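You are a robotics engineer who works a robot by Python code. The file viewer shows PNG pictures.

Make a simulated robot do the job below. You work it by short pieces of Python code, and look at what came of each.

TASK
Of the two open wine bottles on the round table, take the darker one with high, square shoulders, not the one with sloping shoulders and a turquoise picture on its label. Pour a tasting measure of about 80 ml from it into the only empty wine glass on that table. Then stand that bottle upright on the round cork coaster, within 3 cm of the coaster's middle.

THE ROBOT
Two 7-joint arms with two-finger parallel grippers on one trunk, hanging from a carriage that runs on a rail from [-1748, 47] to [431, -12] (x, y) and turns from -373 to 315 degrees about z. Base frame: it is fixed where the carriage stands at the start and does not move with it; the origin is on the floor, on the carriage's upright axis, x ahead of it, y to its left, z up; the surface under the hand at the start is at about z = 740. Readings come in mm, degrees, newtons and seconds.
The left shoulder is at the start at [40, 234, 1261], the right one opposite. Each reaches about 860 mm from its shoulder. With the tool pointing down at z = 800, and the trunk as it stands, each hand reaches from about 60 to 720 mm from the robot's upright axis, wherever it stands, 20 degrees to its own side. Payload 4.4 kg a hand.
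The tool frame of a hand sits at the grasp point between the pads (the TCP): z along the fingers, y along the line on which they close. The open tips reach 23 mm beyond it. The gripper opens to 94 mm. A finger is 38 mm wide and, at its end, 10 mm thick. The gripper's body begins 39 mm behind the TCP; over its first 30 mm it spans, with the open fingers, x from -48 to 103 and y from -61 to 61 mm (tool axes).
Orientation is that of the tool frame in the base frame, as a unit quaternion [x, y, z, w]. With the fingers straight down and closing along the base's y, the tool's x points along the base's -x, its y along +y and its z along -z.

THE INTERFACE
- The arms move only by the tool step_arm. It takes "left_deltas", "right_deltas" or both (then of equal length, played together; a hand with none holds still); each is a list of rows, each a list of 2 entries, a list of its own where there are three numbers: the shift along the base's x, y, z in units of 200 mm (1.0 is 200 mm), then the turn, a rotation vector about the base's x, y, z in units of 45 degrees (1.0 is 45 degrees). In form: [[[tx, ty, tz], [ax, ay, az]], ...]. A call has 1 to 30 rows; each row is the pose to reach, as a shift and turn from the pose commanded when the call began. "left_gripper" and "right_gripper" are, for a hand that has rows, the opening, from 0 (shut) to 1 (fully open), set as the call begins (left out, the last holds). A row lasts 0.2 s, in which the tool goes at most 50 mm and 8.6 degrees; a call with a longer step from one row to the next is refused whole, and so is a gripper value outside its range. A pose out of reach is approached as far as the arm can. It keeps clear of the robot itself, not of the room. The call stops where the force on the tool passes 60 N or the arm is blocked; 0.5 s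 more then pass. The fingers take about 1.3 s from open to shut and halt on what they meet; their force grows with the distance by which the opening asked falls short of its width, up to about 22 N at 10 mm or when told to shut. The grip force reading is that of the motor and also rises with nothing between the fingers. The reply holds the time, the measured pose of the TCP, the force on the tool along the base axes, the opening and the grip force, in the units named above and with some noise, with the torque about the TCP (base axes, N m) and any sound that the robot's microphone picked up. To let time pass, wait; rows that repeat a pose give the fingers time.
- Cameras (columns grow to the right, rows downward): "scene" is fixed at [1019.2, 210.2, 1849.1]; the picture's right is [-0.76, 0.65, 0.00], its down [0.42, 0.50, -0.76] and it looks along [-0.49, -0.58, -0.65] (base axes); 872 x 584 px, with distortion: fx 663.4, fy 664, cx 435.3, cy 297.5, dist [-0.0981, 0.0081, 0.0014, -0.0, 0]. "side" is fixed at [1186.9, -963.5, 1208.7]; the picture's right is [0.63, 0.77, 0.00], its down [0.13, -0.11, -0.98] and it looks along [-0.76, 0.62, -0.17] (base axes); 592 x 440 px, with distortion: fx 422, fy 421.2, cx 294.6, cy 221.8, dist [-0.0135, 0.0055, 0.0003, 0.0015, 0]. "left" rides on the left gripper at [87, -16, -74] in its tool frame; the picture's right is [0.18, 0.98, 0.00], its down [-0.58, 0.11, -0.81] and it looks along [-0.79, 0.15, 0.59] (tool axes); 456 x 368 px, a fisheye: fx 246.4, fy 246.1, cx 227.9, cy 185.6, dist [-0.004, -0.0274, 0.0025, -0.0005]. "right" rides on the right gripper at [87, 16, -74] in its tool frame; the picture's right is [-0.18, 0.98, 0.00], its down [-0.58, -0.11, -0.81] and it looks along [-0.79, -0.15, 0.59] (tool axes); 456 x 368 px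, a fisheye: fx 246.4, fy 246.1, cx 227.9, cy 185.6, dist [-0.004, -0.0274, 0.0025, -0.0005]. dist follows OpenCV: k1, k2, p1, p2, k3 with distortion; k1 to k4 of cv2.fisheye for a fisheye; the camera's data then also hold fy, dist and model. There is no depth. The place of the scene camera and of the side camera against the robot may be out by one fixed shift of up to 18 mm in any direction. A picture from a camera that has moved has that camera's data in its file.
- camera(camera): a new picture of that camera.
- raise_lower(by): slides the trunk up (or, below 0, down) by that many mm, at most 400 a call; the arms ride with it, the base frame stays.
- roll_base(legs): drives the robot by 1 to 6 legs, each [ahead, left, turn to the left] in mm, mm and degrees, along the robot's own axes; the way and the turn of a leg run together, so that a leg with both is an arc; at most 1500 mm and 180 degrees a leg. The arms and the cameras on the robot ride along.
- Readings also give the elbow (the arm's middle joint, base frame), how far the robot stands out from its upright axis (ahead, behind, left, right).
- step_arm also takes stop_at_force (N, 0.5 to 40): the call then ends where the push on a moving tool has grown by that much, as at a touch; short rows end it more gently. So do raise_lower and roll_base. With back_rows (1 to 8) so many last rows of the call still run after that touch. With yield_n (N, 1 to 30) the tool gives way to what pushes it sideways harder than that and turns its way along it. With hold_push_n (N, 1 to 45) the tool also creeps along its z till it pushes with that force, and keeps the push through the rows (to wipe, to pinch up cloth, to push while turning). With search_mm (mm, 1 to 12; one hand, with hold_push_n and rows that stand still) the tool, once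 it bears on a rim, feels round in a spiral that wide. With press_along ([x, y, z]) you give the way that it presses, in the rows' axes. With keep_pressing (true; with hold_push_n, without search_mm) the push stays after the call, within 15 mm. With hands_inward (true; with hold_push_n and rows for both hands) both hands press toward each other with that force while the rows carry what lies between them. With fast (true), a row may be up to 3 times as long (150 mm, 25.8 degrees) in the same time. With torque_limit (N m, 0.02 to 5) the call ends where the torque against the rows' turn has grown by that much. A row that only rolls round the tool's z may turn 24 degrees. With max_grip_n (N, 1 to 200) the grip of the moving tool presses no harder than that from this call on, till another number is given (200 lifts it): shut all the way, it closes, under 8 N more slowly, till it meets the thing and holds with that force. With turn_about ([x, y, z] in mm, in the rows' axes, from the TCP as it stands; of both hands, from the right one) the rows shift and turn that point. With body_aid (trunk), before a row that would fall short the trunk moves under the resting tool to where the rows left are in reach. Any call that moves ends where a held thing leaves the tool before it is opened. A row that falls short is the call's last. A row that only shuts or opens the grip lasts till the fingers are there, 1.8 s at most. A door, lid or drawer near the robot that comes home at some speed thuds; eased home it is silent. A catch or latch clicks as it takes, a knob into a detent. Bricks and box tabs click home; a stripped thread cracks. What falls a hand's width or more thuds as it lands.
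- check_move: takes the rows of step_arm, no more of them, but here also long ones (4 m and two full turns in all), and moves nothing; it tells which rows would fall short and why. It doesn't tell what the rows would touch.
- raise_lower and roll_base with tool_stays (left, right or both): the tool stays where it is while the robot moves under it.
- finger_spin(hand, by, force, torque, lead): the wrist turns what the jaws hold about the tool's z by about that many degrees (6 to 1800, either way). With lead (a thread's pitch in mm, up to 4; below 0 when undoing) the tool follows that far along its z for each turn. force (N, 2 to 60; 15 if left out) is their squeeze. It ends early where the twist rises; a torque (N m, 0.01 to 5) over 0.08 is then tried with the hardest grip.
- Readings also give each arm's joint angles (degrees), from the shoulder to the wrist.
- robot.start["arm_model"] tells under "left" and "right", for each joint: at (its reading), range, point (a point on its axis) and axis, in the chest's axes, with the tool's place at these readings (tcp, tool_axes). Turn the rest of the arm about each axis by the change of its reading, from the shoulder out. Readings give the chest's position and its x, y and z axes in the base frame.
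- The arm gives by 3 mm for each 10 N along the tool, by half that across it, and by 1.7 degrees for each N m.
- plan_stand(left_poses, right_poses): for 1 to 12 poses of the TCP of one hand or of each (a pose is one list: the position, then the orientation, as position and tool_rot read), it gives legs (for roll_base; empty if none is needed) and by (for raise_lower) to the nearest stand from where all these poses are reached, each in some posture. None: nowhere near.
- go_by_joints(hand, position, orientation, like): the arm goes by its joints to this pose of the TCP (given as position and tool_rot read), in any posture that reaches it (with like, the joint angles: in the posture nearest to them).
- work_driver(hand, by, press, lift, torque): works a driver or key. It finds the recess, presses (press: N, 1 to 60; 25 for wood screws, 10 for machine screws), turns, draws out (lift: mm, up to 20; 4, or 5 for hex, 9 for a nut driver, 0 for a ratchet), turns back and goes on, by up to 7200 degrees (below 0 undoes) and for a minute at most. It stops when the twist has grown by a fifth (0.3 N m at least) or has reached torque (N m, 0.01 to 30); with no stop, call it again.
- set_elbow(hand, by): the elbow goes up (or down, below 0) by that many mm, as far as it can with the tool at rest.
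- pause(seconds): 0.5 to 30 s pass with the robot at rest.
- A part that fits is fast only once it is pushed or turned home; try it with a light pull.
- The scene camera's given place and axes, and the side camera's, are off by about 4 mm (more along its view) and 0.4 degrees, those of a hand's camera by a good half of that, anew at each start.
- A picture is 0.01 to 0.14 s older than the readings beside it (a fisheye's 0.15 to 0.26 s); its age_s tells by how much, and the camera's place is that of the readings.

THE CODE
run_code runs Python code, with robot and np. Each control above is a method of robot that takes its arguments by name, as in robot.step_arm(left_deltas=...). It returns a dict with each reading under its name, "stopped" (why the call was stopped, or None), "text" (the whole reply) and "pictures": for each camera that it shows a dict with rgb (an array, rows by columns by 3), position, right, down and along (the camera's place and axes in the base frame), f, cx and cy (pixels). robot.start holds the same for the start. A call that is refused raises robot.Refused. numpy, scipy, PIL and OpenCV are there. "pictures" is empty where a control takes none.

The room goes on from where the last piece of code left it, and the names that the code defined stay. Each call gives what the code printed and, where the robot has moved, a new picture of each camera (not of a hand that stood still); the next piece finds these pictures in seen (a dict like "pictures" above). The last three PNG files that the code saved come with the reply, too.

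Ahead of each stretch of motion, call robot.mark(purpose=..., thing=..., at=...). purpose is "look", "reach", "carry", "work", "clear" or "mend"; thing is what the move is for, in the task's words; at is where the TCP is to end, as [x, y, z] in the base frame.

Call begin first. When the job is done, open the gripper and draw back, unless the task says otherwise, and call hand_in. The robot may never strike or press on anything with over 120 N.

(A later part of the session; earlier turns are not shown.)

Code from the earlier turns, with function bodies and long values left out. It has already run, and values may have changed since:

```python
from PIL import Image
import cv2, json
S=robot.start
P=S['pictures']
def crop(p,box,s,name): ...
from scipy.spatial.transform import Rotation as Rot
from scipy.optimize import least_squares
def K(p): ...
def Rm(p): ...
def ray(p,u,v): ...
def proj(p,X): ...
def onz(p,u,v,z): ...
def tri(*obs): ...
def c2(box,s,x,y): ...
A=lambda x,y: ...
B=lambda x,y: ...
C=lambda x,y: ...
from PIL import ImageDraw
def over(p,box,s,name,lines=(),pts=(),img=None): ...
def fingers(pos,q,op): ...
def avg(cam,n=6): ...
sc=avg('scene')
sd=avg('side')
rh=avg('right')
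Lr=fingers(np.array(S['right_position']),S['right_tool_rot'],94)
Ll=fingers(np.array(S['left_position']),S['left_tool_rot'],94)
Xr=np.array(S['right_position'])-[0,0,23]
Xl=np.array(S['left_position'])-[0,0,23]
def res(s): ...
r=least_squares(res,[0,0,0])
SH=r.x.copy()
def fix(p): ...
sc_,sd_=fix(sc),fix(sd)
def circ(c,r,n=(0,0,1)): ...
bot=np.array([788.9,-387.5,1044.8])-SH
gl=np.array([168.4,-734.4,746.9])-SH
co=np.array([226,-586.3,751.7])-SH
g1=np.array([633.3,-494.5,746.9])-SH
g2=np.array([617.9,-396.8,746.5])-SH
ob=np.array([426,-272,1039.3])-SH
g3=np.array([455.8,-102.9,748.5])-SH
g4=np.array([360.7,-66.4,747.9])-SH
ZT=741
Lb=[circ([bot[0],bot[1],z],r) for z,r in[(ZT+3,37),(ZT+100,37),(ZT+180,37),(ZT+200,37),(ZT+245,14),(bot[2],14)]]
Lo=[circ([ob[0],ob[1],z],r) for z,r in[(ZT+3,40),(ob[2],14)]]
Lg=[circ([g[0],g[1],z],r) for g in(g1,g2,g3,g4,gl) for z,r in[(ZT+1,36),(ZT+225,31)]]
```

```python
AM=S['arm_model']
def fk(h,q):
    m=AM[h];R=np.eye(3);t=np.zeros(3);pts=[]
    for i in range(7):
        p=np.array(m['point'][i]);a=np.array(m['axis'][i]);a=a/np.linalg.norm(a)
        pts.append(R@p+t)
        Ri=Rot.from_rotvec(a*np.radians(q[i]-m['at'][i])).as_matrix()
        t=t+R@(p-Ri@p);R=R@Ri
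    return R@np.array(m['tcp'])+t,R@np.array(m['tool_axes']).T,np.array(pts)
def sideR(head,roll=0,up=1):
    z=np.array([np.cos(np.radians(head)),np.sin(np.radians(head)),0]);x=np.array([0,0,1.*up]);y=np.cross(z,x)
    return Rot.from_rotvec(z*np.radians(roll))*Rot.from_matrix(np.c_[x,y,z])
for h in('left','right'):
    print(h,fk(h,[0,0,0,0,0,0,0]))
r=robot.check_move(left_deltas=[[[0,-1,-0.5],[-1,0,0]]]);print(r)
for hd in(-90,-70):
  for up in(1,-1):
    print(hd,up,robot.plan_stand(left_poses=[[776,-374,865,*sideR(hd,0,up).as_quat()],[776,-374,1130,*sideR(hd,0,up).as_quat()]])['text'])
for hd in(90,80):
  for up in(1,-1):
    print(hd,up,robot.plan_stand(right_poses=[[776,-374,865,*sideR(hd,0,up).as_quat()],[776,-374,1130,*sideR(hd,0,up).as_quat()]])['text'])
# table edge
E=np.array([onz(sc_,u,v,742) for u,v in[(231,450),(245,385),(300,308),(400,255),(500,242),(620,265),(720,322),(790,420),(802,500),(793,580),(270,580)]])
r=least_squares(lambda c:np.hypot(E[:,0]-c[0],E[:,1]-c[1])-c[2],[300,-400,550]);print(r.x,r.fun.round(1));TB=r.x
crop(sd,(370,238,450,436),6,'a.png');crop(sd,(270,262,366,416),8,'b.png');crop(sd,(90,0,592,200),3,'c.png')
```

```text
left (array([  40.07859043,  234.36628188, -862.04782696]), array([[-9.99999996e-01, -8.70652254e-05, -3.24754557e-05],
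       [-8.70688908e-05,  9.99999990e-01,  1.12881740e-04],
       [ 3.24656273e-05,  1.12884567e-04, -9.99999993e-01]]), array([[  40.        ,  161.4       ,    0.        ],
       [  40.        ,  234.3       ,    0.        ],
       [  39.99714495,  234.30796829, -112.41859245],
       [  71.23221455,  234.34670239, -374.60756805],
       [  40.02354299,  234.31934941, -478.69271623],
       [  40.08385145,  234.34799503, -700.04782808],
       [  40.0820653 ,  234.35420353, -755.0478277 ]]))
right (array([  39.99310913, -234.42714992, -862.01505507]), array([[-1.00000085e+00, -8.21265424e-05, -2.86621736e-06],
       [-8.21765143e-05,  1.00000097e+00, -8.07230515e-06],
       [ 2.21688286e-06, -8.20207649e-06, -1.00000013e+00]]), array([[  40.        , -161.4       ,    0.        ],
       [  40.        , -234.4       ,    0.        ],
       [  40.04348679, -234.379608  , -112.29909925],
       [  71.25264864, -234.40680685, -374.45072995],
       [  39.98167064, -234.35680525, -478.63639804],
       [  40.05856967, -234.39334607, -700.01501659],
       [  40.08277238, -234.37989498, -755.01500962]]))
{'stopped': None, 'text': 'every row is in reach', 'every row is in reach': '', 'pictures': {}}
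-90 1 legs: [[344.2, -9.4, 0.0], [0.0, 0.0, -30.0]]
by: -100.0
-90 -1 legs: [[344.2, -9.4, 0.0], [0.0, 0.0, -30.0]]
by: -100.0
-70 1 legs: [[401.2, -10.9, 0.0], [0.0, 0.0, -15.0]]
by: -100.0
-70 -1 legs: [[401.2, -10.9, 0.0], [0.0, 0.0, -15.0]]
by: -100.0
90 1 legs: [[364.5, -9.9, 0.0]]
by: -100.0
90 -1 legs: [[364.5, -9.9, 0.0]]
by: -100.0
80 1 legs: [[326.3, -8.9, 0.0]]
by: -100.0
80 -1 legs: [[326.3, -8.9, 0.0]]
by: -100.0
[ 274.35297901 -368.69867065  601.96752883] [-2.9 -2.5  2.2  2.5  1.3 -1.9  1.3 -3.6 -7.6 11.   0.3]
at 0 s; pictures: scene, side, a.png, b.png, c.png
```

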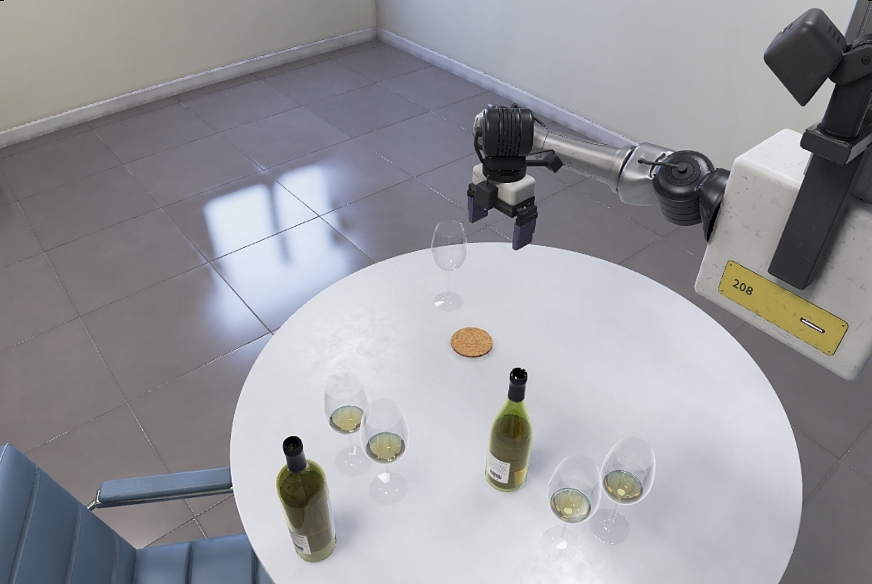

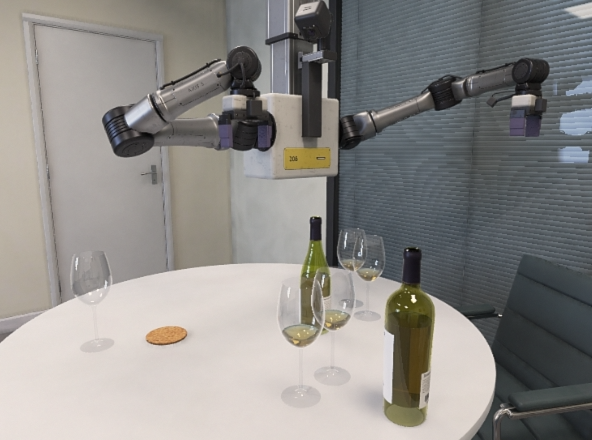

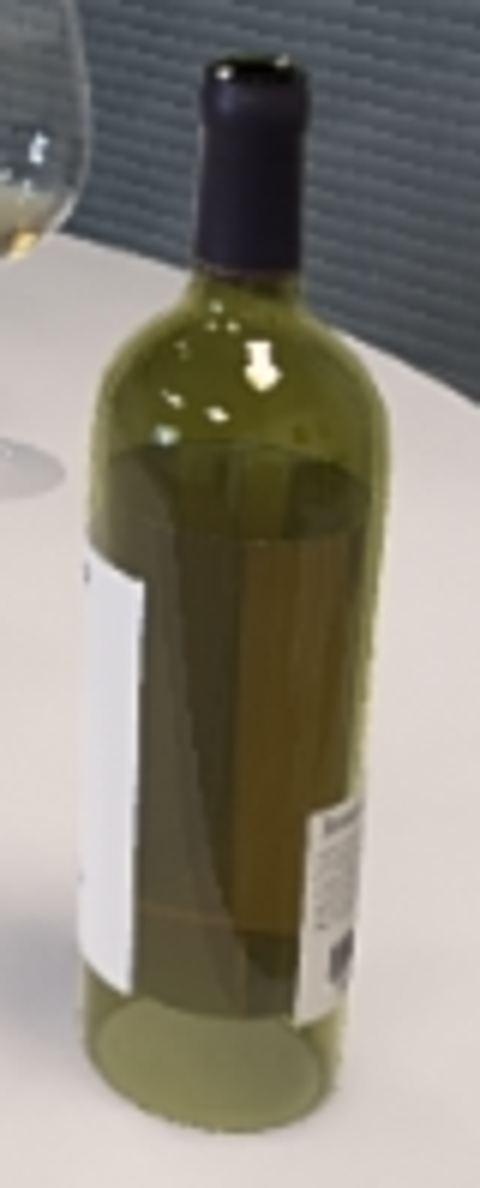

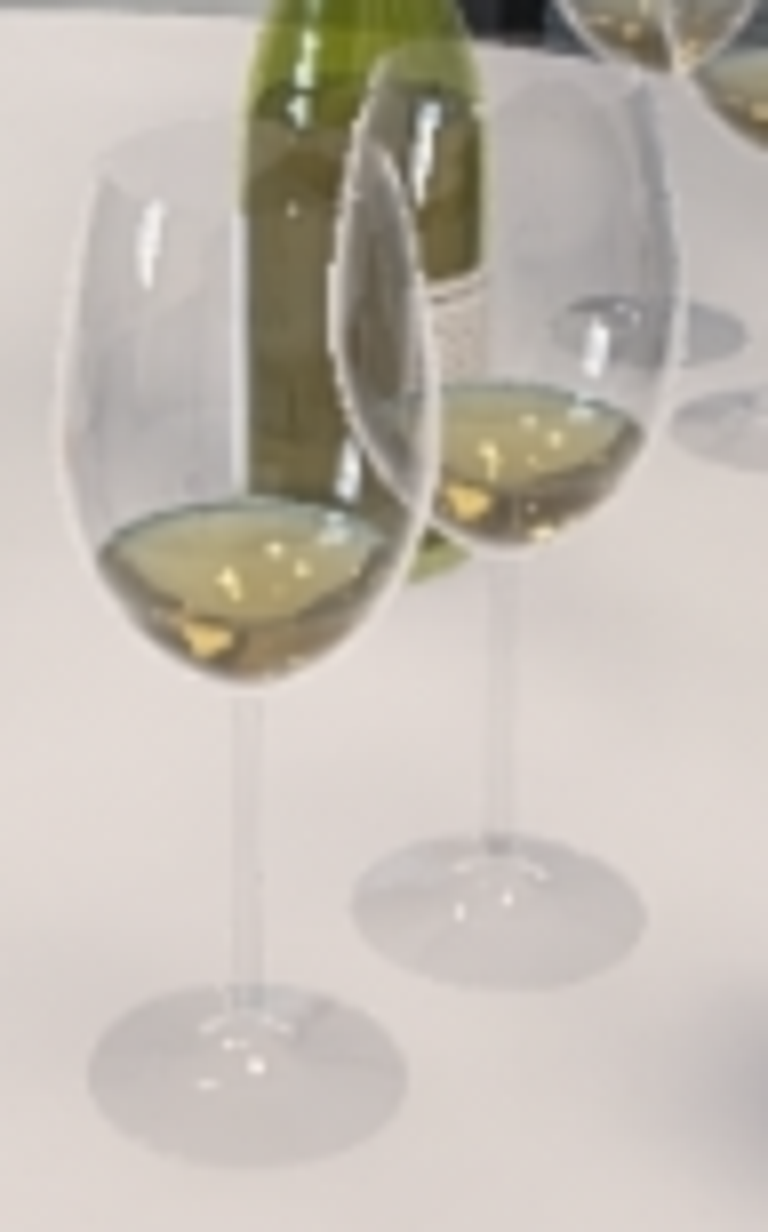

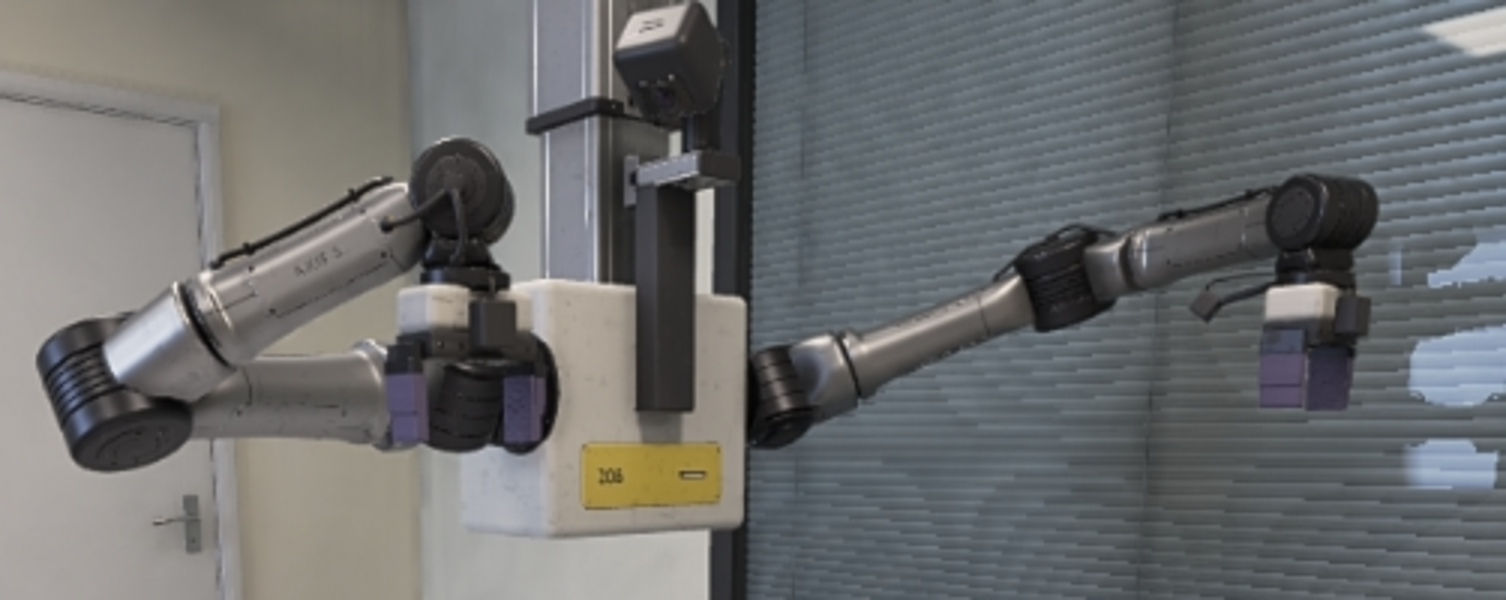

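```python
def envelope(p,ax,pix,zs):
    pix=np.array(pix);out=np.full(len(zs),1e3)
    from scipy.interpolate import PchipInterpolator
    s=np.r_[0,np.cumsum(np.linalg.norm(np.diff(pix,axis=0),axis=1))]
    pp=PchipInterpolator(s,pix)(np.linspace(0,s[-1],300))
    for u,v in pp:
        o,d=ray(p,u,v);X=o+d*((zs-o[2])/d[2])[:,None];out=np.minimum(out,np.hypot(X[:,0]-ax[0],X[:,1]-ax[1]))
    return out
Gb=lambda L:[c2((270,262),8,*x) for x in L]
zs=np.arange(835,975,5.)
l=envelope(sd_,g1,Gb([(98,160),(75,260),(58,360),(55,420),(62,490),(85,560),(120,618),(170,668),(215,692),(248,697)]),zs)
r=envelope(sd_,g1,Gb([(398,160),(420,260),(437,360),(440,420),(433,490),(410,560),(375,618),(325,668),(280,692),(248,697)]),zs)
Eb=lambda L:[c2((50,235),7,*x) for x in L]
l2=envelope(sd_,gl,Eb([(166,135),(148,210),(140,290),(147,365),(175,430),(220,468),(270,490),(305,494)]),zs)
r2=envelope(sd_,gl,Eb([(386,117),(412,190),(434,280),(438,335),(420,400),(380,455),(340,485),(305,494)]),zs)
print(np.c_[zs,l,r,l2,r2].round(1))
Bb=lambda L:[c2((370,238),6,*x) for x in L]
zb=np.arange(745,1045,10.)
l=envelope(sd_,bot,Bb([(203,65),(198,100),(199,140),(193,265),(175,305),(125,350),(98,400),(89,470),(84,600),(79,800),(79,1000),(82,1060),(110,1105),(210,1133)]),zb)
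r=envelope(sd_,bot,Bb([(306,65),(313,100),(307,140),(303,270),(312,310),(360,355),(387,405),(392,470),(383,600),(368,800),(347,1030),(337,1085),(300,1122),(210,1133)]),zb)
print(np.c_[zb,l,r].round(1))
# trunk bottom
print(tri((sc_,853,380),(sd_,338,174.5)),tri((sc_,696,291),(sd_,274,178)))
over(sd_,(270,262,366,416),8,'b.png',[circ([g1[0],g1[1],z],r) for z,r in[(868,33),(970,33)]])
over(sd_,(370,238,450,436),6,'a.png',[circ([bot[0],bot[1],z],r) for z,r in[(921,36),(790,34),(746,35)]])
```

```text
[[835.   13.1  13.1  30.8  30.6]
 [840.    3.2   3.2  16.4  16.2]
 [845.    6.7   6.6   2.5   1.8]
 [850.   16.3  15.3  11.   12.4]
 [855.   22.1  21.   19.7  20. ]
 [860.   26.8  25.5  25.4  25.3]
 [865.   30.6  29.3  30.5  29.8]
 [870.   33.8  32.5  34.7  33.5]
 [875.   36.5  35.2  37.9  36.3]
 [880.   38.7  37.3  40.2  38.5]
 [885.   40.5  39.2  41.9  40.6]
 [890.   42.   40.7  43.2  42.1]
 [895.   43.   41.7  44.1  42.9]
 [900.   43.6  42.3  44.5  43.2]
 [905.   44.1  42.8  44.6  43.2]
 [910.   44.3  43.   44.7  43.2]
 [915.   44.1  42.8  44.7  43. ]
 [920.   43.8  42.5  44.5  42.7]
 [925.   43.4  42.1  44.   42.1]
 [930.   42.8  41.5  43.4  41.4]
 [935.   41.9  40.6  42.6  40.5]
 [940.   41.   39.6  41.6  39.6]
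 [945.   40.   38.6  40.6  38.6]
 [950.   39.   37.6  39.5  37.7]
 [955.   37.9  36.6  38.3  36.6]
 [960.   36.8  35.5  36.9  35.4]
 [965.   35.6  34.3  35.3  34.1]
 [970.   34.4  33.2  33.6  32.8]]
[[ 745.    36.1   34.5]
 [ 755.    37.    38.2]
 [ 765.    37.4   38.8]
 [ 775.    37.8   39.3]
 [ 785.    38.1   39.6]
 [ 795.    38.5   39.8]
 [ 805.    38.9   40. ]
 [ 815.    39.2   40.2]
 [ 825.    39.6   40.3]
 [ 835.    39.8   40.5]
 [ 845.    40.    40.6]
 [ 855.    40.1   40.8]
 [ 865.    40.2   40.9]
 [ 875.    40.2   41. ]
 [ 885.    40.3   41.1]
 [ 895.    40.4   41.1]
 [ 905.    40.5   41.3]
 [ 915.    40.5   41.6]
 [ 925.    40.3   41.6]
 [ 935.    39.8   41.2]
 [ 945.    38.5   40.1]
 [ 955.    34.2   37.4]
 [ 965.    25.8   29. ]
 [ 975.    18.1   18.5]
 [ 985.    14.5   15.4]
 [ 995.    14.    14.7]
 [1005.    13.9   14.5]
 [1015.    14.1   14.4]
 [1025.    14.4   14.3]
 [1035.    15.    15.3]]
(array([  89.6,  141.4, 1113.3]), [np.float64(1.8), np.float64(1.8)]) (array([  90.1, -144.5, 1111.8]), [np.float64(0.6), np.float64(0.6)])
at 0 s; pictures: b.png, a.png
```

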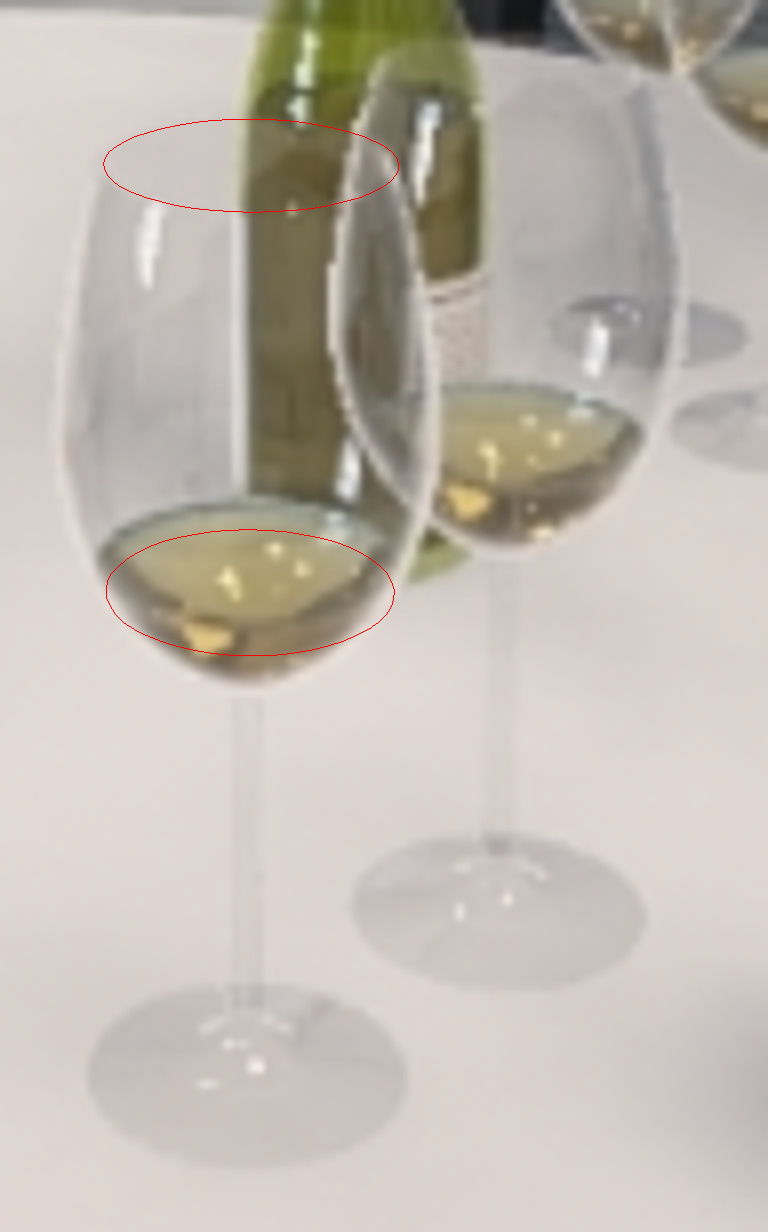

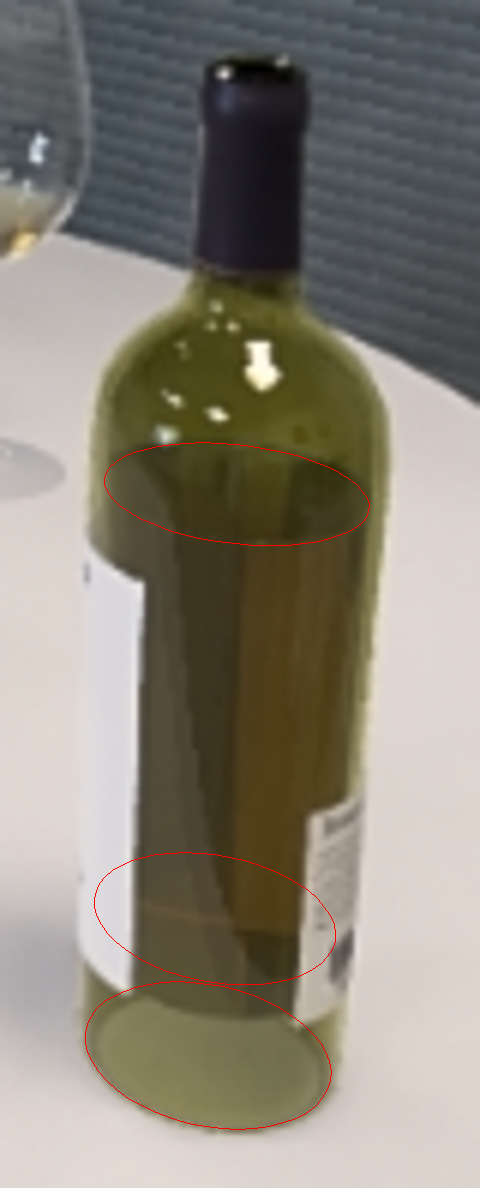

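```python
def chest(st):
    x,hd,z=st;return np.array([x,-0.0271*x,z]),Rot.from_euler('z',hd,degrees=True).as_matrix()
def fkw(h,q,st):
    c,Rc=chest(st);p,R,pts=fk(h,q);return Rc@p+c,Rc@R,pts@Rc.T+c
def ik_all(h,pos,R,st,step=10):
    # analytic, over swivel angle
    c,Rc=chest(st);p=Rc.T@(np.array(pos)-c);Rt=Rc.T@R.as_matrix();sg=1 if h=='left' else -1
    sh=np.array([40,sg*234.35,0]);w=p-162*Rt[:,2];d=w-sh;D=np.linalg.norm(d)
    L1,L2=np.hypot(31.2,374.5),np.hypot(31.2,325.5)
    if D>699: return []
    q4=180-np.degrees(np.arccos((L1**2+L2**2-D*D)/(2*L1*L2)))+np.degrees(np.arctan(31.2/374.5)+np.arctan(31.2/325.5))
    _,_,p0=fk(h,[0,0,0,q4,0,0,0]);d0=(p0[5]-sh);d0/=np.linalg.norm(d0);e0=p0[3]-sh;e0-=d0*(e0@d0);e0/=np.linalg.norm(e0)
    n=d/D;dn=np.array([0,0,-1.]);dn=dn-n*(dn@n);dn/=np.linalg.norm(dn);ou=sg*np.cross(n,dn);out=[]
    ax=AX[h];rg=np.array(AM[h]['range'])
    for sw in np.arange(-180,180,step):
        e=np.cos(np.radians(sw))*dn+np.sin(np.radians(sw))*ou
        Rs=np.c_[n,e,np.cross(n,e)]@np.c_[d0,e0,np.cross(d0,e0)].T
        a=Rot.from_matrix(Rs).as_euler('YXZ',degrees=True)
        Rw=(Rs@Rot.from_rotvec(ax[3]*np.radians(q4)).as_matrix()).T@Rt@np.diag([-1,1,-1.])
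        b=Rot.from_matrix(Rw).as_euler('ZYZ',degrees=True)
        for aa in(a,[a[0]+180,180-a[1],a[2]+180]):
            for bb in(b,[b[0]+180,-b[1],b[2]+180]):
                q=np.array([aa[0]*ax[0][1],aa[1]*ax[1][0],aa[2]*ax[2][2],q4,bb[0]*ax[4][2],bb[1]*ax[5][1],bb[2]*ax[6][2]]);q=(q+180)%360-180
                if (q>=rg[:,0]).all() and (q<=rg[:,1]).all(): out.append((sw,q))
    return out
AX={}
for h in('left','right'):
    R0=fk(h,np.zeros(7))[1];AX[h]=[(Rot.from_matrix(fk(h,np.eye(7)[i])[1]@R0.T).as_rotvec(degrees=True)).round() for i in range(7)];print(AX[h])
np.set_printoptions(suppress=True,linewidth=160)
def show(h,pos,R,st,step=20):
    print('--',h,np.round(pos),st)
    for sw,q in ik_all(h,pos,R,st,step):
        if 30<=sw<=140:
            p,Rr,pts=fkw(h,q,st);print(sw,q.round(),'elb',pts[3].round(),round(np.linalg.norm(p-pos),1))
show('left',[776,-374,870],sideR(-90),(400,-60,1262))
show('left',[776,-374,1120],sideR(-90),(400,-60,1262))
show('right',[776,-374,870],sideR(90),(420,0,1262))
show('right',[776,-450,870],sideR(90),(420,0,1262))
show('right',[776,-374,1120],sideR(90),(420,0,1262))
show('right',[155,-545,1000],sideR(0,80),(-200,0,1262))
show('right',[213,-572,875],sideR(0),(-200,0,1262))
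```

```text
[array([ 0., -1.,  0.]), array([1., 0., 0.]), array([ 0., -0.,  1.]), array([ 0., -1., -0.]), array([ 0., -0.,  1.]), array([ 0., -1., -0.]), array([ 0., -0.,  1.])]
[array([-0., -1.,  0.]), array([-1., -0., -0.]), array([ 0.,  0., -1.]), array([ 0., -1., -0.]), array([ 0.,  0., -1.]), array([ 0., -1., -0.]), array([-0., -0., -1.])]
-- left [ 776 -374  870] (400, -60, 1262)
40 [   3.   27.  -33.   98. -123.   -5.  -33.] elb [779. 111. 922.] 0.1
40 [  3.  27. -33.  98.  57.   5. 147.] elb [779. 111. 922.] 0.1
60 [ 14.  37. -53.  98. -90. -21. -54.] elb [850.  93. 963.] 0.1
60 [ 14.  37. -53.  98.  90.  21. 126.] elb [850.  93. 963.] 0.1
80 [ 31.  43. -78.  98. -81. -37. -51.] elb [ 904.   53. 1013.] 0.1
80 [ 31.  43. -78.  98.  99.  37. 129.] elb [ 904.   53. 1013.] 0.1
100 [  50.   43. -105.   98.  -72.  -52.  -46.] elb [ 935.   -5. 1067.] 0.1
100 [  50.   43. -105.   98.  108.   52.  134.] elb [ 935.   -5. 1067.] 0.1
120 [  66.   36. -130.   98.  -64.  -67.  -39.] elb [ 938.  -72. 1117.] 0.1
120 [  66.   36. -130.   98.  116.   67.  141.] elb [ 938.  -72. 1117.] 0.1
-- left [ 776 -374 1120] (400, -60, 1262)
40 [  16.   33.  -26.  131.   13.  -38. -154.] elb [847.  64. 960.] 0.0
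60 [  29.   46.  -45.  131.   -7.  -37. -122.] elb [ 921.   68. 1034.] 0.0
80 [ 52.  55. -73. 131. -24. -42. -93.] elb [ 972.   50. 1123.] 0.0
80 [ 52.  55. -73. 131. 156.  42.  87.] elb [ 972.   50. 1123.] 0.1
100 [  82.   55. -109.  131.  -34.  -51.  -69.] elb [ 992.   13. 1219.] 0.0
100 [  82.   55. -109.  131.  146.   51.  111.] elb [ 992.   13. 1219.] 0.2
120 [ 104.   46. -137.  131.  -38.  -62.  -51.] elb [ 979.  -39. 1309.] 0.0
120 [ 104.   46. -137.  131.  142.   62.  129.] elb [ 979.  -39. 1309.] 0.2
-- right [ 776 -374  870] (420, 0, 1262)
40 [  -3.   28.   13.   79.  117. -107.   83.] elb [ 474. -430.  935.] 0.1
40 [ -3.  28.  13.  79. -63. 107. -97.] elb [ 474. -430.  935.] 0.1
60 [ -4.  40.  -3.  79. 130. -95.  76.] elb [ 470. -486.  973.] 0.1
60 [  -4.   40.   -3.   79.  -50.   95. -104.] elb [ 470. -486.  973.] 0.1
80 [ -1.  52. -21.  79. 145. -86.  66.] elb [ 486. -533. 1021.] 0.2
80 [  -1.   52.  -21.   79.  -35.   86. -114.] elb [ 486. -533. 1021.] 0.1
100 [ 11.  62. -48.  79. 161. -80.  54.] elb [ 520. -564. 1071.] 0.2
100 [  11.   62.  -48.   79.  -19.   80. -126.] elb [ 520. -564. 1071.] 0.1
120 [  36.   66.  -86.   79.   -2.   77. -140.] elb [ 568. -576. 1119.] 0.1
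140 [  63.   63. -126.   79.   16.   79. -154.] elb [ 623. -568. 1158.] 0.2
-- right [ 776 -450  870] (420, 0, 1262)
60 [   0.   42.    1.   66.  129. -107.   72.] elb [ 492. -498.  986.] 0.2
60 [   0.   42.    1.   66.  -51.  107. -108.] elb [ 492. -498.  986.] 0.1
80 [  2.  52. -18.  66. 144. -99.  64.] elb [ 499. -536. 1027.] 0.2
80 [   2.   52.  -18.   66.  -36.   99. -116.] elb [ 499. -536. 1027.] 0.1
100 [ 12.  61. -43.  66. 159. -94.  54.] elb [ 522. -563. 1071.] 0.2
100 [  12.   61.  -43.   66.  -21.   94. -126.] elb [ 522. -563. 1071.] 0.1
120 [  31.   66.  -78.   66.   -5.   91. -138.] elb [ 559. -576. 1112.] 0.1
140 [  55.   65. -117.   66.   11.   92. -149.] elb [ 604. -573. 1145.] 0.2
-- right [ 776 -374 1120] (420, 0, 1262)
40 [ -2.  41.  23. 111. 135. -93. 119.] elb [ 481. -498.  984.] 0.1
40 [ -2.  41.  23. 111. -45.  93. -61.] elb [ 481. -498.  984.] 0.0
60 [ -9.  55.  15. 111. 146. -82. 105.] elb [ 457. -557. 1052.] 0.2
60 [ -9.  55.  15. 111. -34.  82. -75.] elb [ 457. -557. 1052.] 0.1
80 [-16.  70.   9. 111. 159. -74.  89.] elb [ 455. -599. 1135.] 0.2
80 [-16.  70.   9. 111. -21.  74. -91.] elb [ 455. -599. 1135.] 0.1
100 [ -24.   85.    3.  111.   -5.   70. -109.] elb [ 477. -619. 1223.] 0.1
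120 [ -28.  101.   -5.  111.   11.   71. -127.] elb [ 519. -614. 1306.] 0.1
140 [ -35.  116.  -11.  111. -154.  -76.   36.] elb [ 576. -585. 1374.] 0.2
140 [ -35.  116.  -11.  111.   26.   76. -144.] elb [ 576. -585. 1374.] 0.2
-- right [ 155 -545 1000] (-200, 0, 1262)
40 [ -25.   20.   44.  113.   96.  -32. -160.] elb [-282. -379.  940.] 0.2
40 [-25.  20.  44. 113. -84.  32.  20.] elb [-282. -379.  940.] 0.1
60 [-36.  32.  36. 113. -62.  15.   7.] elb [-318. -445.  998.] 0.1
80 [ -47.   45.   30.  113. -142.   -9.   95.] elb [-324. -507. 1070.] 0.2
80 [-47.  45.  30. 113.  38.   9. -85.] elb [-324. -507. 1070.] 0.2
100 [ -59.   59.   28.  113. -102.  -25.   63.] elb [-300. -558. 1146.] 0.2
100 [ -59.   59.   28.  113.   78.   25. -117.] elb [-300. -558. 1146.] 0.2
140 [ 36.  98. -95. 113. -81. -60.  62.] elb [-173. -604. 1275.] 0.1
140 [  36.   98.  -95.  113.   99.   60. -118.] elb [-173. -604. 1275.] 0.2
-- right [ 213 -572  875] (-200, 0, 1262)
40 [-14.  24.  31.  85. 126. -31.  81.] elb [-218. -395.  930.] 0.1
40 [-14.  24.  31.  85. -54.  31. -99.] elb [-218. -395.  930.] 0.1
60 [-21.  35.  19.  85. 163. -23.  55.] elb [-238. -453.  971.] 0.1
60 [ -21.   35.   19.   85.  -17.   23. -125.] elb [-238. -453.  971.] 0.1
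80 [ -24.   47.    6.   85. -149.  -24.   18.] elb [-235. -507. 1021.] 0.1
80 [ -24.   47.    6.   85.   31.   24. -162.] elb [-235. -507. 1021.] 0.1
100 [ -23.   60.  -11.   85. -118.  -35.   -2.] elb [-208. -551. 1074.] 0.1
120 [-11.  72. -38.  85. -99. -49.  -9.] elb [-161. -578. 1124.] 0.1
120 [-11.  72. -38.  85.  81.  49. 171.] elb [-161. -578. 1124.] 0.1
120 [169. 108. 142.  85. -99. -49.  -9.] elb [-161. -578. 1124.] 0.1
120 [169. 108. 142.  85.  81.  49. 171.] elb [-161. -578. 1124.] 0.2
140 [ 33.  77. -96.  85. -85. -63.  -9.] elb [-100. -587. 1165.] 0.1
140 [ 33.  77. -96.  85.  95.  63. 171.] elb [-100. -587. 1165.] 0.2
at 0 s; pictures: none, as the robot has not moved
```

```python
lf=P['left']
print('wall corner',onz(sc_,377,37,0),onz(sc_,0,148,0),onz(sc_,600,143,0))
print('chair2 arm end',tri((sd_,500,316),(lf,103,32)),tri((sd_,500,316),(lf,183,77)))
print('chair2 back',tri((sd_,524,255),(lf,199,122)),tri((sd_,524,255),(lf,340,14)))
print('chair2 near arm',tri((sd_,503,407),(lf,103,32)))
st1=(410,-75,1262);st2=(-330,-90,1262)
show('left',[776,-280,870],sideR(-90),st1)
show('left',[776,-368,870],sideR(-90),st1)
show('left',[776,-480,1200],sideR(-90),st1)
for st2 in[(-330,-90,1262),(-280,-75,1262)]:
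    show('left',[-10,-714,930],sideR(-90,-45),st2)
    show('left',[-25,-714,980],sideR(-90,-82),st2)
    show('left',[213,-572,875],sideR(-65),st2)
print(sideR(-90,-82).apply([1,0,0]))
crop(lf,(0,0,456,260),3,'a.png')
```

```text
-1846.93165758     0.        ]
chair2 arm end (array([725.1, 102.1, 784.9]), [np.float64(5.4), np.float64(5.4)]) (array([750.6, 265. , 777.9]), [np.float64(102.5), np.float64(102.5)])
chair2 back (array([748. , 332.1, 956.2]), [np.float64(87.0), np.float64(87.0)]) (array([576.7, 603.8, 835.3]), [np.float64(10.1), np.float64(10.1)])
chair2 near arm (array([789.6,  13.4, 599.3]), [np.float64(5.4), np.float64(5.4)])
-- left [ 776 -280  870] (410, -75, 1262)
40 [-32.  17.   2. 115. 142. -12.  53.] elb [713. 195. 941.] 0.1
40 [ -32.   17.    2.  115.  -38.   12. -127.] elb [713. 195. 941.] 0.0
60 [ -30.   33.  -11.  115. -129.  -15.  -28.] elb [803. 191. 972.] 0.1
60 [-30.  33. -11. 115.  51.  15. 152.] elb [803. 191. 972.] 0.1
80 [ -24.   48.  -28.  115. -102.  -31.  -48.] elb [ 884.  157. 1010.] 0.1
80 [-24.  48. -28. 115.  78.  31. 132.] elb [ 884.  157. 1010.] 0.1
100 [ -6.  60. -54. 115. -90. -49. -50.] elb [ 945.   96. 1050.] 0.1
100 [ -6.  60. -54. 115.  90.  49. 130.] elb [ 945.   96. 1050.] 0.1
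120 [ 26.  64. -95. 115. -82. -67. -49.] elb [ 980.   15. 1088.] 0.1
120 [ 26.  64. -95. 115.  98.  67. 131.] elb [ 980.   15. 1088.] 0.1
140 [  55.   57. -133.  115.  -74.  -84.  -45.] elb [ 983.  -75. 1119.] 0.1
140 [  55.   57. -133.  115.  106.   84.  135.] elb [ 983.  -75. 1119.] 0.1
-- left [ 776 -368  870] (410, -75, 1262)
40 [ -16.   26.  -12.  107. -131.   -5.  -28.] elb [780. 116. 927.] 0.1
40 [-16.  26. -12. 107.  49.   5. 152.] elb [780. 116. 927.] 0.1
60 [-10.  40. -28. 107. -93. -22. -56.] elb [860.  96. 964.] 0.1
60 [-10.  40. -28. 107.  87.  22. 124.] elb [860.  96. 964.] 0.1
80 [  3.  51. -51. 107. -84. -39. -55.] elb [ 923.   50. 1010.] 0.1
80 [  3.  51. -51. 107.  96.  39. 125.] elb [ 923.   50. 1010.] 0.1
100 [ 27.  57. -84. 107. -76. -56. -51.] elb [ 962.  -16. 1060.] 0.1
100 [ 27.  57. -84. 107. 104.  56. 129.] elb [ 962.  -16. 1060.] 0.1
120 [  53.   54. -119.  107.  -68.  -72.  -45.] elb [ 972.  -93. 1106.] 0.1
120 [  53.   54. -119.  107.  112.   72.  135.] elb [ 972.  -93. 1106.] 0.1
140 [  70.   44. -145.  107.  -59.  -87.  -38.] elb [ 952. -173. 1143.] 0.0
140 [  70.   44. -145.  107.  121.   87.  142.] elb [ 952. -173. 1143.] 0.1
-- left [ 776 -480 1200] (410, -75, 1262)
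40 [  26.   36.  -17.  129.   13.  -51. -148.] elb [893. -90. 997.] 0.0
60 [  36.   51.  -35.  129.    3.  -48. -124.] elb [ 960.  -79. 1075.] 0.0
80 [ 60.  62. -66. 129.  -7. -49. -98.] elb [1000.  -81. 1172.] 0.0
100 [  96.   63. -109.  129.  -16.  -53.  -74.] elb [1006.  -98. 1274.] 0.0
100 [  96.   63. -109.  129.  164.   53.  106.] elb [1006.  -98. 1274.] 0.1
120 [ 122.   53. -142.  129.  -22.  -59.  -53.] elb [ 979. -127. 1370.] 0.0
120 [ 122.   53. -142.  129.  158.   59.  127.] elb [ 979. -127. 1370.] 0.1
120 [-58. 127.  38. 129. -22. -59. -53.] elb [ 979. -127. 1370.] 0.1
120 [-58. 127.  38. 129. 158.  59. 127.] elb [ 979. -127. 1370.] 0.2
140 [-47. 142.  19. 129. -25. -67. -33.] elb [ 922. -164. 1449.] 0.1
140 [-47. 142.  19. 129. 155.  67. 147.] elb [ 922. -164. 1449.] 0.2
-- left [ -10 -714  930] (-330, -90, 1262)
40 [ 31.  24. -27.  65. -73. -13. -29.] elb [  43. -233.  977.] 0.1
40 [ 31.  24. -27.  65. 107.  13. 151.] elb [  43. -233.  977.] 0.1
60 [ 38.  32. -48.  65. -68. -24. -16.] elb [  82. -249. 1013.] 0.1
60 [ 38.  32. -48.  65. 112.  24. 164.] elb [  82. -249. 1013.] 0.1
80 [ 48.  37. -71.  65. -61. -34.  -6.] elb [ 105. -274. 1058.] 0.1
100 [ 61.  38. -96.  65. -52. -44.   4.] elb [ 110. -304. 1105.] 0.1
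120 [  72.   35. -121.   65.  -43.  -52.   14.] elb [  96. -334. 1150.] 0.0
120 [  72.   35. -121.   65.  137.   52. -166.] elb [  96. -334. 1150.] 0.1
140 [  81.   28. -143.   65.  -33.  -59.   25.] elb [  64. -363. 1186.] 0.0
140 [  81.   28. -143.   65.  147.   59. -155.] elb [  64. -363. 1186.] 0.1
-- left [ -25 -714  980] (-330, -90, 1262)
40 [ 31.  25. -28.  74. -42. -17. -22.] elb [  52. -234.  982.] 0.0
40 [ 31.  25. -28.  74. 138.  17. 158.] elb [  52. -234.  982.] 0.1
60 [ 39.  34. -48.  74. -49. -27.   2.] elb [  96. -252. 1026.] 0.0
80 [ 52.  40. -72.  74. -48. -36.  19.] elb [ 122. -277. 1079.] 0.0
80 [  52.   40.  -72.   74.  132.   36. -161.] elb [ 122. -277. 1079.] 0.1
100 [ 66.  41. -98.  74. -43. -45.  32.] elb [ 126. -307. 1136.] 0.0
100 [  66.   41.  -98.   74.  137.   45. -148.] elb [ 126. -307. 1136.] 0.1
120 [  80.   37. -123.   74.  -36.  -54.   45.] elb [ 108. -339. 1189.] 0.0
120 [  80.   37. -123.   74.  144.   54. -135.] elb [ 108. -339. 1189.] 0.1
140 [  89.   29. -145.   74.  -28.  -60.   58.] elb [  70. -367. 1232.] 0.0
140 [  89.   29. -145.   74.  152.   60. -122.] elb [  70. -367. 1232.] 0.1
-- left [ 213 -572  875] (-330, -90, 1262)
40 [  9.  30.  -2.  72. -82. -19. -67.] elb [  89. -111.  944.] 0.1
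40 [  9.  30.  -2.  72.  98.  19. 113.] elb [  89. -111.  944.] 0.1
60 [ 11.  40. -20.  72. -73. -31. -60.] elb [ 139. -116.  981.] 0.1
60 [ 11.  40. -20.  72. 107.  31. 120.] elb [ 139. -116.  981.] 0.1
80 [ 19.  50. -42.  72. -63. -43. -52.] elb [ 177. -137. 1026.] 0.1
80 [ 19.  50. -42.  72. 117.  43. 128.] elb [ 177. -137. 1026.] 0.1
100 [ 34.  56. -71.  72. -53. -54. -44.] elb [ 198. -172. 1074.] 0.1
100 [ 34.  56. -71.  72. 127.  54. 136.] elb [ 198. -172. 1074.] 0.1
120 [  54.   56. -104.   72.  -43.  -63.  -34.] elb [ 199. -215. 1119.] 0.0
120 [  54.   56. -104.   72.  137.   63.  146.] elb [ 199. -215. 1119.] 0.1
140 [  70.   51. -134.   72.  -32.  -71.  -23.] elb [ 181. -262. 1156.] 0.0
140 [  70.   51. -134.   72.  148.   71.  157.] elb [ 181. -262. 1156.] 0.1
-- left [ -10 -714  930] (-280, -75, 1262)
40 [ 45.   5. -47.  45. -95. -16.  -4.] elb [  40. -240. 1013.] 0.1
60 [ 51.   9. -66.  45. -78. -24.  -3.] elb [  64. -252. 1038.] 0.1
80 [ 58.  11. -86.  45. -65. -32.   3.] elb [  77. -269. 1067.] 0.1
100 [  66.   10. -106.   45.  -52.  -39.   10.] elb [  78. -287. 1099.] 0.1
100 [  66.   10. -106.   45.  128.   39. -170.] elb [  78. -287. 1099.] 0.1
120 [  72.    7. -126.   45.  -40.  -45.   18.] elb [  67. -304. 1129.] 0.1
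120 [  72.    7. -126.   45.  140.   45. -162.] elb [  67. -304. 1129.] 0.1
140 [  77.    2. -145.   45.  -28.  -49.   28.] elb [  44. -319. 1153.] 0.1
140 [  77.    2. -145.   45.  152.   49. -152.] elb [  44. -319. 1153.] 0.1
-- left [ -25 -714  980] (-280, -75, 1262)
40 [ 45.   7. -47.  56. -60. -17.  -2.] elb [  53. -237. 1015.] 0.1
60 [ 53.  12. -66.  56. -56. -26.  12.] elb [  84. -252. 1048.] 0.1
60 [  53.   12.  -66.   56.  124.   26. -168.] elb [  84. -252. 1048.] 0.1
80 [ 62.  14. -86.  56. -50. -34.  24.] elb [ 101. -271. 1088.] 0.1
80 [  62.   14.  -86.   56.  130.   34. -156.] elb [ 101. -271. 1088.] 0.1
100 [  71.   13. -106.   56.  -41.  -41.   36.] elb [ 102. -291. 1131.] 0.1
100 [  71.   13. -106.   56.  139.   41. -144.] elb [ 102. -291. 1131.] 0.1
120 [  79.   10. -126.   56.  -32.  -47.   47.] elb [  86. -311. 1171.] 0.1
120 [  79.   10. -126.   56.  148.   47. -133.] elb [  86. -311. 1171.] 0.1
140 [  85.    3. -144.   56.  -23.  -52.   59.] elb [  56. -328. 1204.] 0.1
140 [  85.    3. -144.   56.  157.   52. -121.] elb [  56. -328. 1204.] 0.1
-- left [ 213 -572  875] (-280, -75, 1262)
40 [ 26.  22. -29.  64. -79. -26. -68.] elb [ 125. -109.  956.] 0.1
40 [ 26.  22. -29.  64. 101.  26. 112.] elb [ 125. -109.  956.] 0.1
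60 [ 33.  30. -49.  64. -68. -37. -62.] elb [ 168. -120.  989.] 0.1
60 [ 33.  30. -49.  64. 112.  37. 118.] elb [ 168. -120.  989.] 0.1
80 [ 43.  35. -72.  64. -57. -47. -54.] elb [ 197. -142. 1030.] 0.1
80 [ 43.  35. -72.  64. 123.  47. 126.] elb [ 197. -142. 1030.] 0.1
100 [ 55.  36. -97.  64. -46. -56. -45.] elb [ 210. -174. 1073.] 0.1
100 [ 55.  36. -97.  64. 134.  56. 135.] elb [ 210. -174. 1073.] 0.1
120 [  66.   32. -120.   64.  -35.  -63.  -35.] elb [ 205. -211. 1114.] 0.0
120 [  66.   32. -120.   64.  145.   63.  145.] elb [ 205. -211. 1114.] 0.1
140 [  75.   26. -142.   64.  -23.  -69.  -24.] elb [ 182. -248. 1147.] 0.0
140 [  75.   26. -142.   64.  157.   69.  156.] elb [ 182. -248. 1147.] 0.1
[0.99026807 0.         0.1391731 ]
at 0 s; pictures: a.png
```

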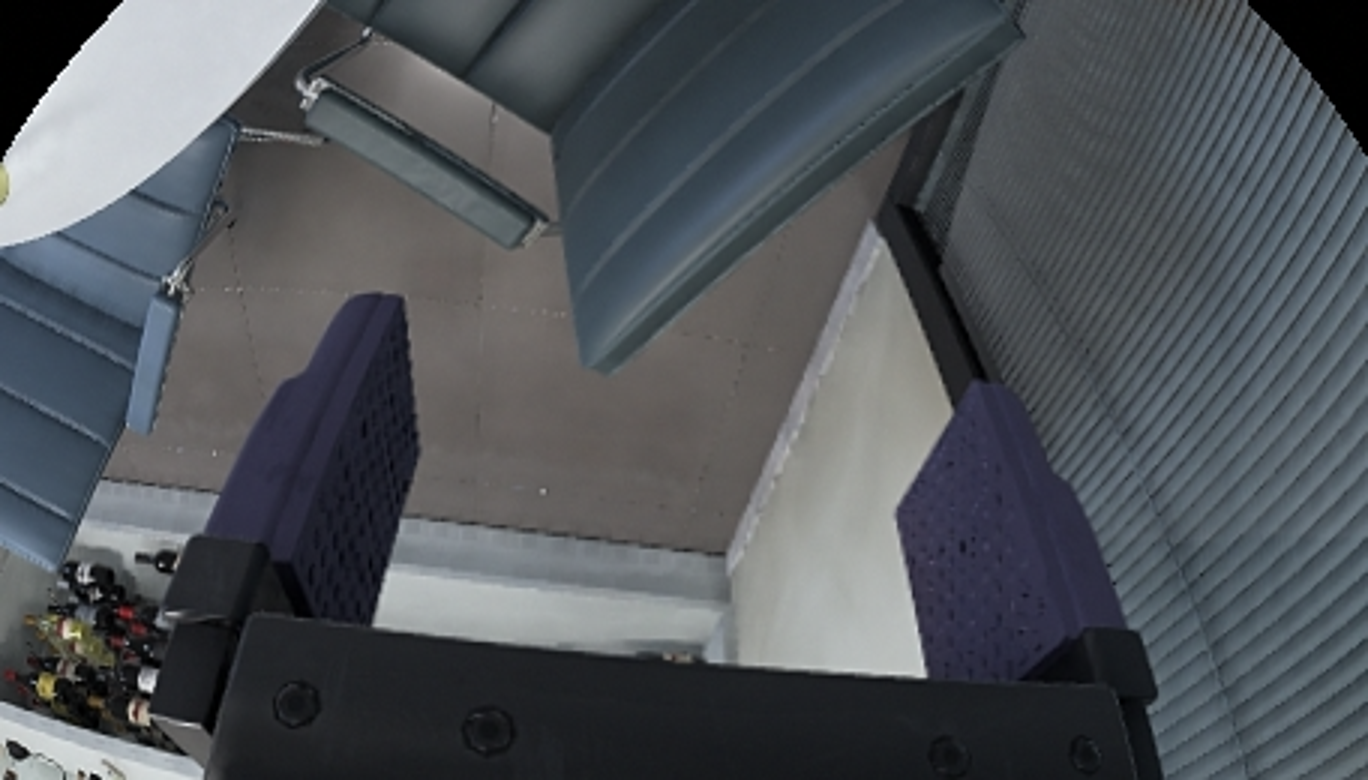

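```python
from scipy.spatial.transform import Slerp
from math import comb
def bez(Pn,t):
    Pn=np.array(Pn,float);n=len(Pn)-1;return sum(comb(n,i)*t**i*(1-t)**(n-i)*Pn[i] for i in range(n+1))
def ease(t,a=.25):
    t=np.clip(t,0,1);v=1/(1-a)
    return np.where(t<a,v*t*t/(2*a),np.where(t>1-a,1-v*(1-t)**2/(2*a),v*(t-a/2)))*1.
def rows(path,p0,R0,Rc=np.eye(3)):
    return [[(Rc.T@(np.array(p)-p0)/200).tolist(),(Rc.T@(R*R0.inv()).as_rotvec(degrees=True)/45).tolist()] for p,R in path]
def steps(path,p0,R0):
    a=[(p0,R0)]+list(path)
    return round(max(np.linalg.norm(a[i+1][0]-a[i][0]) for i in range(len(path))),1),round(max(np.degrees((a[i+1][1]*a[i][1].inv()).magnitude()) for i in range(len(path))),2)
def simq(h,q,path,st):
    rg=np.array(AM[h]['range']);out=[];q=np.array(q,float)
    for p,R in path:
        q0=np.clip(q,rg[:,0]+.01,rg[:,1]-.01)
        def f(x):
            a,b,_=fkw(h,x,st);return np.r_[a-p,5*(Rot.from_matrix(b)*R.inv()).as_rotvec(degrees=True),.05*(x-q0)]
        r=least_squares(f,q0,bounds=(rg[:,0],rg[:,1]));q=r.x;out.append((q,np.linalg.norm(r.fun[:6]),fkw(h,q,st)[2]))
    return out
st1=(300,-80,1262);c,Rc=chest(st1)
p0=c+Rc@(np.array(S['left_position'])-[0,0,1262]);R0=Rot.from_matrix(Rc)*Rot.from_quat(S['left_tool_rot'])
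HD=-85;Rg=sideR(HD);fw=Rg.apply([0,0,1]);ZG=872
pre=np.array([776,-374,ZG])-fw*95
def reach(p0,R0,sgn,N=28):
    rv=(Rg*R0.inv()).as_rotvec();a=np.linalg.norm(rv);ax=rv/a
    if ax[2]*sgn<0: ax,a=-ax,2*np.pi-a
    return [(bez([p0,[930,-380,1260],[780,-235,1080],pre],ease(i/N)),Rot.from_rotvec(ax*a*ease(i/(N-2),.15))*R0) for i in range(1,N+1)]
for sgn in(1,-1):
    path=reach(p0,R0,sgn);print(sgn,steps(path,p0,R0))
    print(robot.check_move(left_deltas=rows(path,p0,R0,Rc))['text'])
    for (p,R),(q,e,pts) in list(zip(path,simq('left',S['left_joint angles'],path,st1)))[1::2]: print(p.round(),R.apply([0,0,1]).round(2),q.round(),round(e,1),pts[3].round())
```

```text
1 (np.float64(28.5), np.float64(7.98))
left hand would fall short: row 20, 21, 22, 23, 24, 25, 26, 27, 28 (row 20: joint 2, 3 at its end (1 is at the shoulder); short by 6.0 mm and 2.0 degrees; another posture of the arm reaches the last pose; with body_aid the robot looks for a place from which the rows are in reach)
[ 792. -550. 1262.] [-0.05 -0.01 -1.  ] [ 120.   43. -118.   65.  115.  -92.   21.] 0.0 [ 815. -223. 1395.]
[ 808. -528. 1261.] [-0.2  -0.05 -0.98] [ 120.   49. -117.   68.  120.  -91.   27.] 0.0 [ 839. -196. 1384.]
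[ 827. -494. 1254.] [-0.37 -0.13 -0.92] [ 121.   58. -116.   73.  126.  -87.   36.] 0.0 [ 870. -149. 1364.]
[ 843. -449. 1238.] [-0.5  -0.24 -0.83] [ 122.   69. -115.   82.  130.  -81.   45.] 0.0 [ 898.  -87. 1334.]
[ 848. -406. 1214.] [-0.6  -0.36 -0.72] [ 122.   81. -116.   91.  134.  -73.   53.] 0.0 [ 912.  -24. 1296.]
[ 845. -368. 1182.] [-0.64 -0.5  -0.58] [ 120.   92. -117.  100.  136.  -63.   60.] 0.0 [ 911.   38. 1258.]
[ 836. -335. 1144.] [-0.63 -0.64 -0.44] [ 118.  102. -121.  109.  140.  -51.   63.] 0.0 [ 898.   93. 1225.]
[ 822. -308. 1101.] [-0.56 -0.77 -0.31] [ 119.  110. -129.  115.  145.  -38.   62.] 0.0 [ 878.  139. 1194.]
[ 806. -288. 1053.] [-0.45 -0.87 -0.19] [ 124.  119. -142.  119.  149.  -27.   59.] 0.0 [ 848.  173. 1148.]
[ 790. -275. 1000.] [-0.29 -0.95 -0.09] [ 123.  126. -147.  123.  164.  -18.   49.] 25.9 [ 819.  205. 1129.]
[ 778. -271.  947.] [-0.11 -0.99 -0.03] [ 137.  147. -147.  121.  122.  -27.   90.] 59.7 [ 720.  218. 1022.]
[ 771. -274.  906.] [ 0.04 -1.   -0.  ] [ 134.  147. -147.  120.  123.  -21.   98.] 104.0 [ 718.  229. 1031.]
[ 768. -278.  880.] [ 0.09 -1.   -0.  ] [ 134.  147. -147.  119.  122.  -20.  102.] 127.3 [ 718.  229. 1032.]
[ 768. -279.  872.] [ 0.09 -1.   -0.  ] [ 134.  147. -147.  118.  122.  -21.  101.] 133.7 [ 718.  228. 1030.]
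-1 (np.float64(28.5), np.float64(8.31))
every row is in reach
[ 792. -550. 1262.] [ 0.05  0.01 -1.  ] [ 121.   42. -120.   67.  111.  -93.   16.] 0.0 [ 810. -225. 1401.]
[ 808. -528. 1261.] [ 0.21  0.01 -0.98] [ 124.   45. -123.   75.  103.  -93.   11.] 0.0 [ 821. -206. 1408.]
[ 827. -494. 1254.] [ 0.4  -0.03 -0.92] [ 129.   50. -127.   88.   91.  -92.    5.] 0.0 [ 841. -171. 1411.]
[ 843. -449. 1238.] [ 0.56 -0.11 -0.82] [ 134.   57. -132.  103.   78.  -92.    0.] 0.0 [ 866. -127. 1402.]
[ 848. -406. 1214.] [ 0.68 -0.22 -0.7 ] [ 138.   65. -138.  117.   62.  -93.   -4.] 0.0 [ 886.  -85. 1379.]
[ 845. -368. 1182.] [ 0.75 -0.35 -0.56] [ 140.   72. -145.  130.   43.  -94.  -10.] 0.0 [ 902.  -48. 1345.]
[ 836. -335. 1144.] [ 0.77 -0.49 -0.41] [ 133.   82. -147.  139.   20.  -95.  -20.] 0.0 [ 913.  -10. 1290.]
[ 822. -308. 1101.] [ 0.72 -0.64 -0.28] [ 119.   89. -147.  143.   -6.  -91.  -29.] 0.0 [ 912.   25. 1251.]
[ 806. -288. 1053.] [ 0.62 -0.77 -0.16] [ 102.   89. -147.  141.  -30.  -86.  -30.] 0.0 [ 911.   32. 1241.]
[ 790. -275. 1000.] [ 0.47 -0.88 -0.07] [  86.   84. -147.  135.  -50.  -86.  -29.] 0.0 [ 912.    4. 1232.]
[ 778. -271.  947.] [ 0.29 -0.96 -0.01] [  75.   77. -147.  125.  -64.  -87.  -30.] 0.0 [ 909.  -35. 1210.]
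[ 771. -274.  906.] [ 0.14 -0.99  0.  ] [  69.   71. -147.  116.  -71.  -87.  -32.] 0.0 [ 902.  -63. 1189.]
[ 768. -278.  880.] [ 0.09 -1.    0.  ] [  66.   67. -147.  111.  -72.  -88.  -31.] 0.0 [ 895.  -82. 1173.]
[ 768. -279.  872.] [ 0.09 -1.    0.  ] [  65.   66. -146.  109.  -72.  -89.  -31.] 0.0 [ 892.  -88. 1167.]
at 0 s; pictures: scene, side
```

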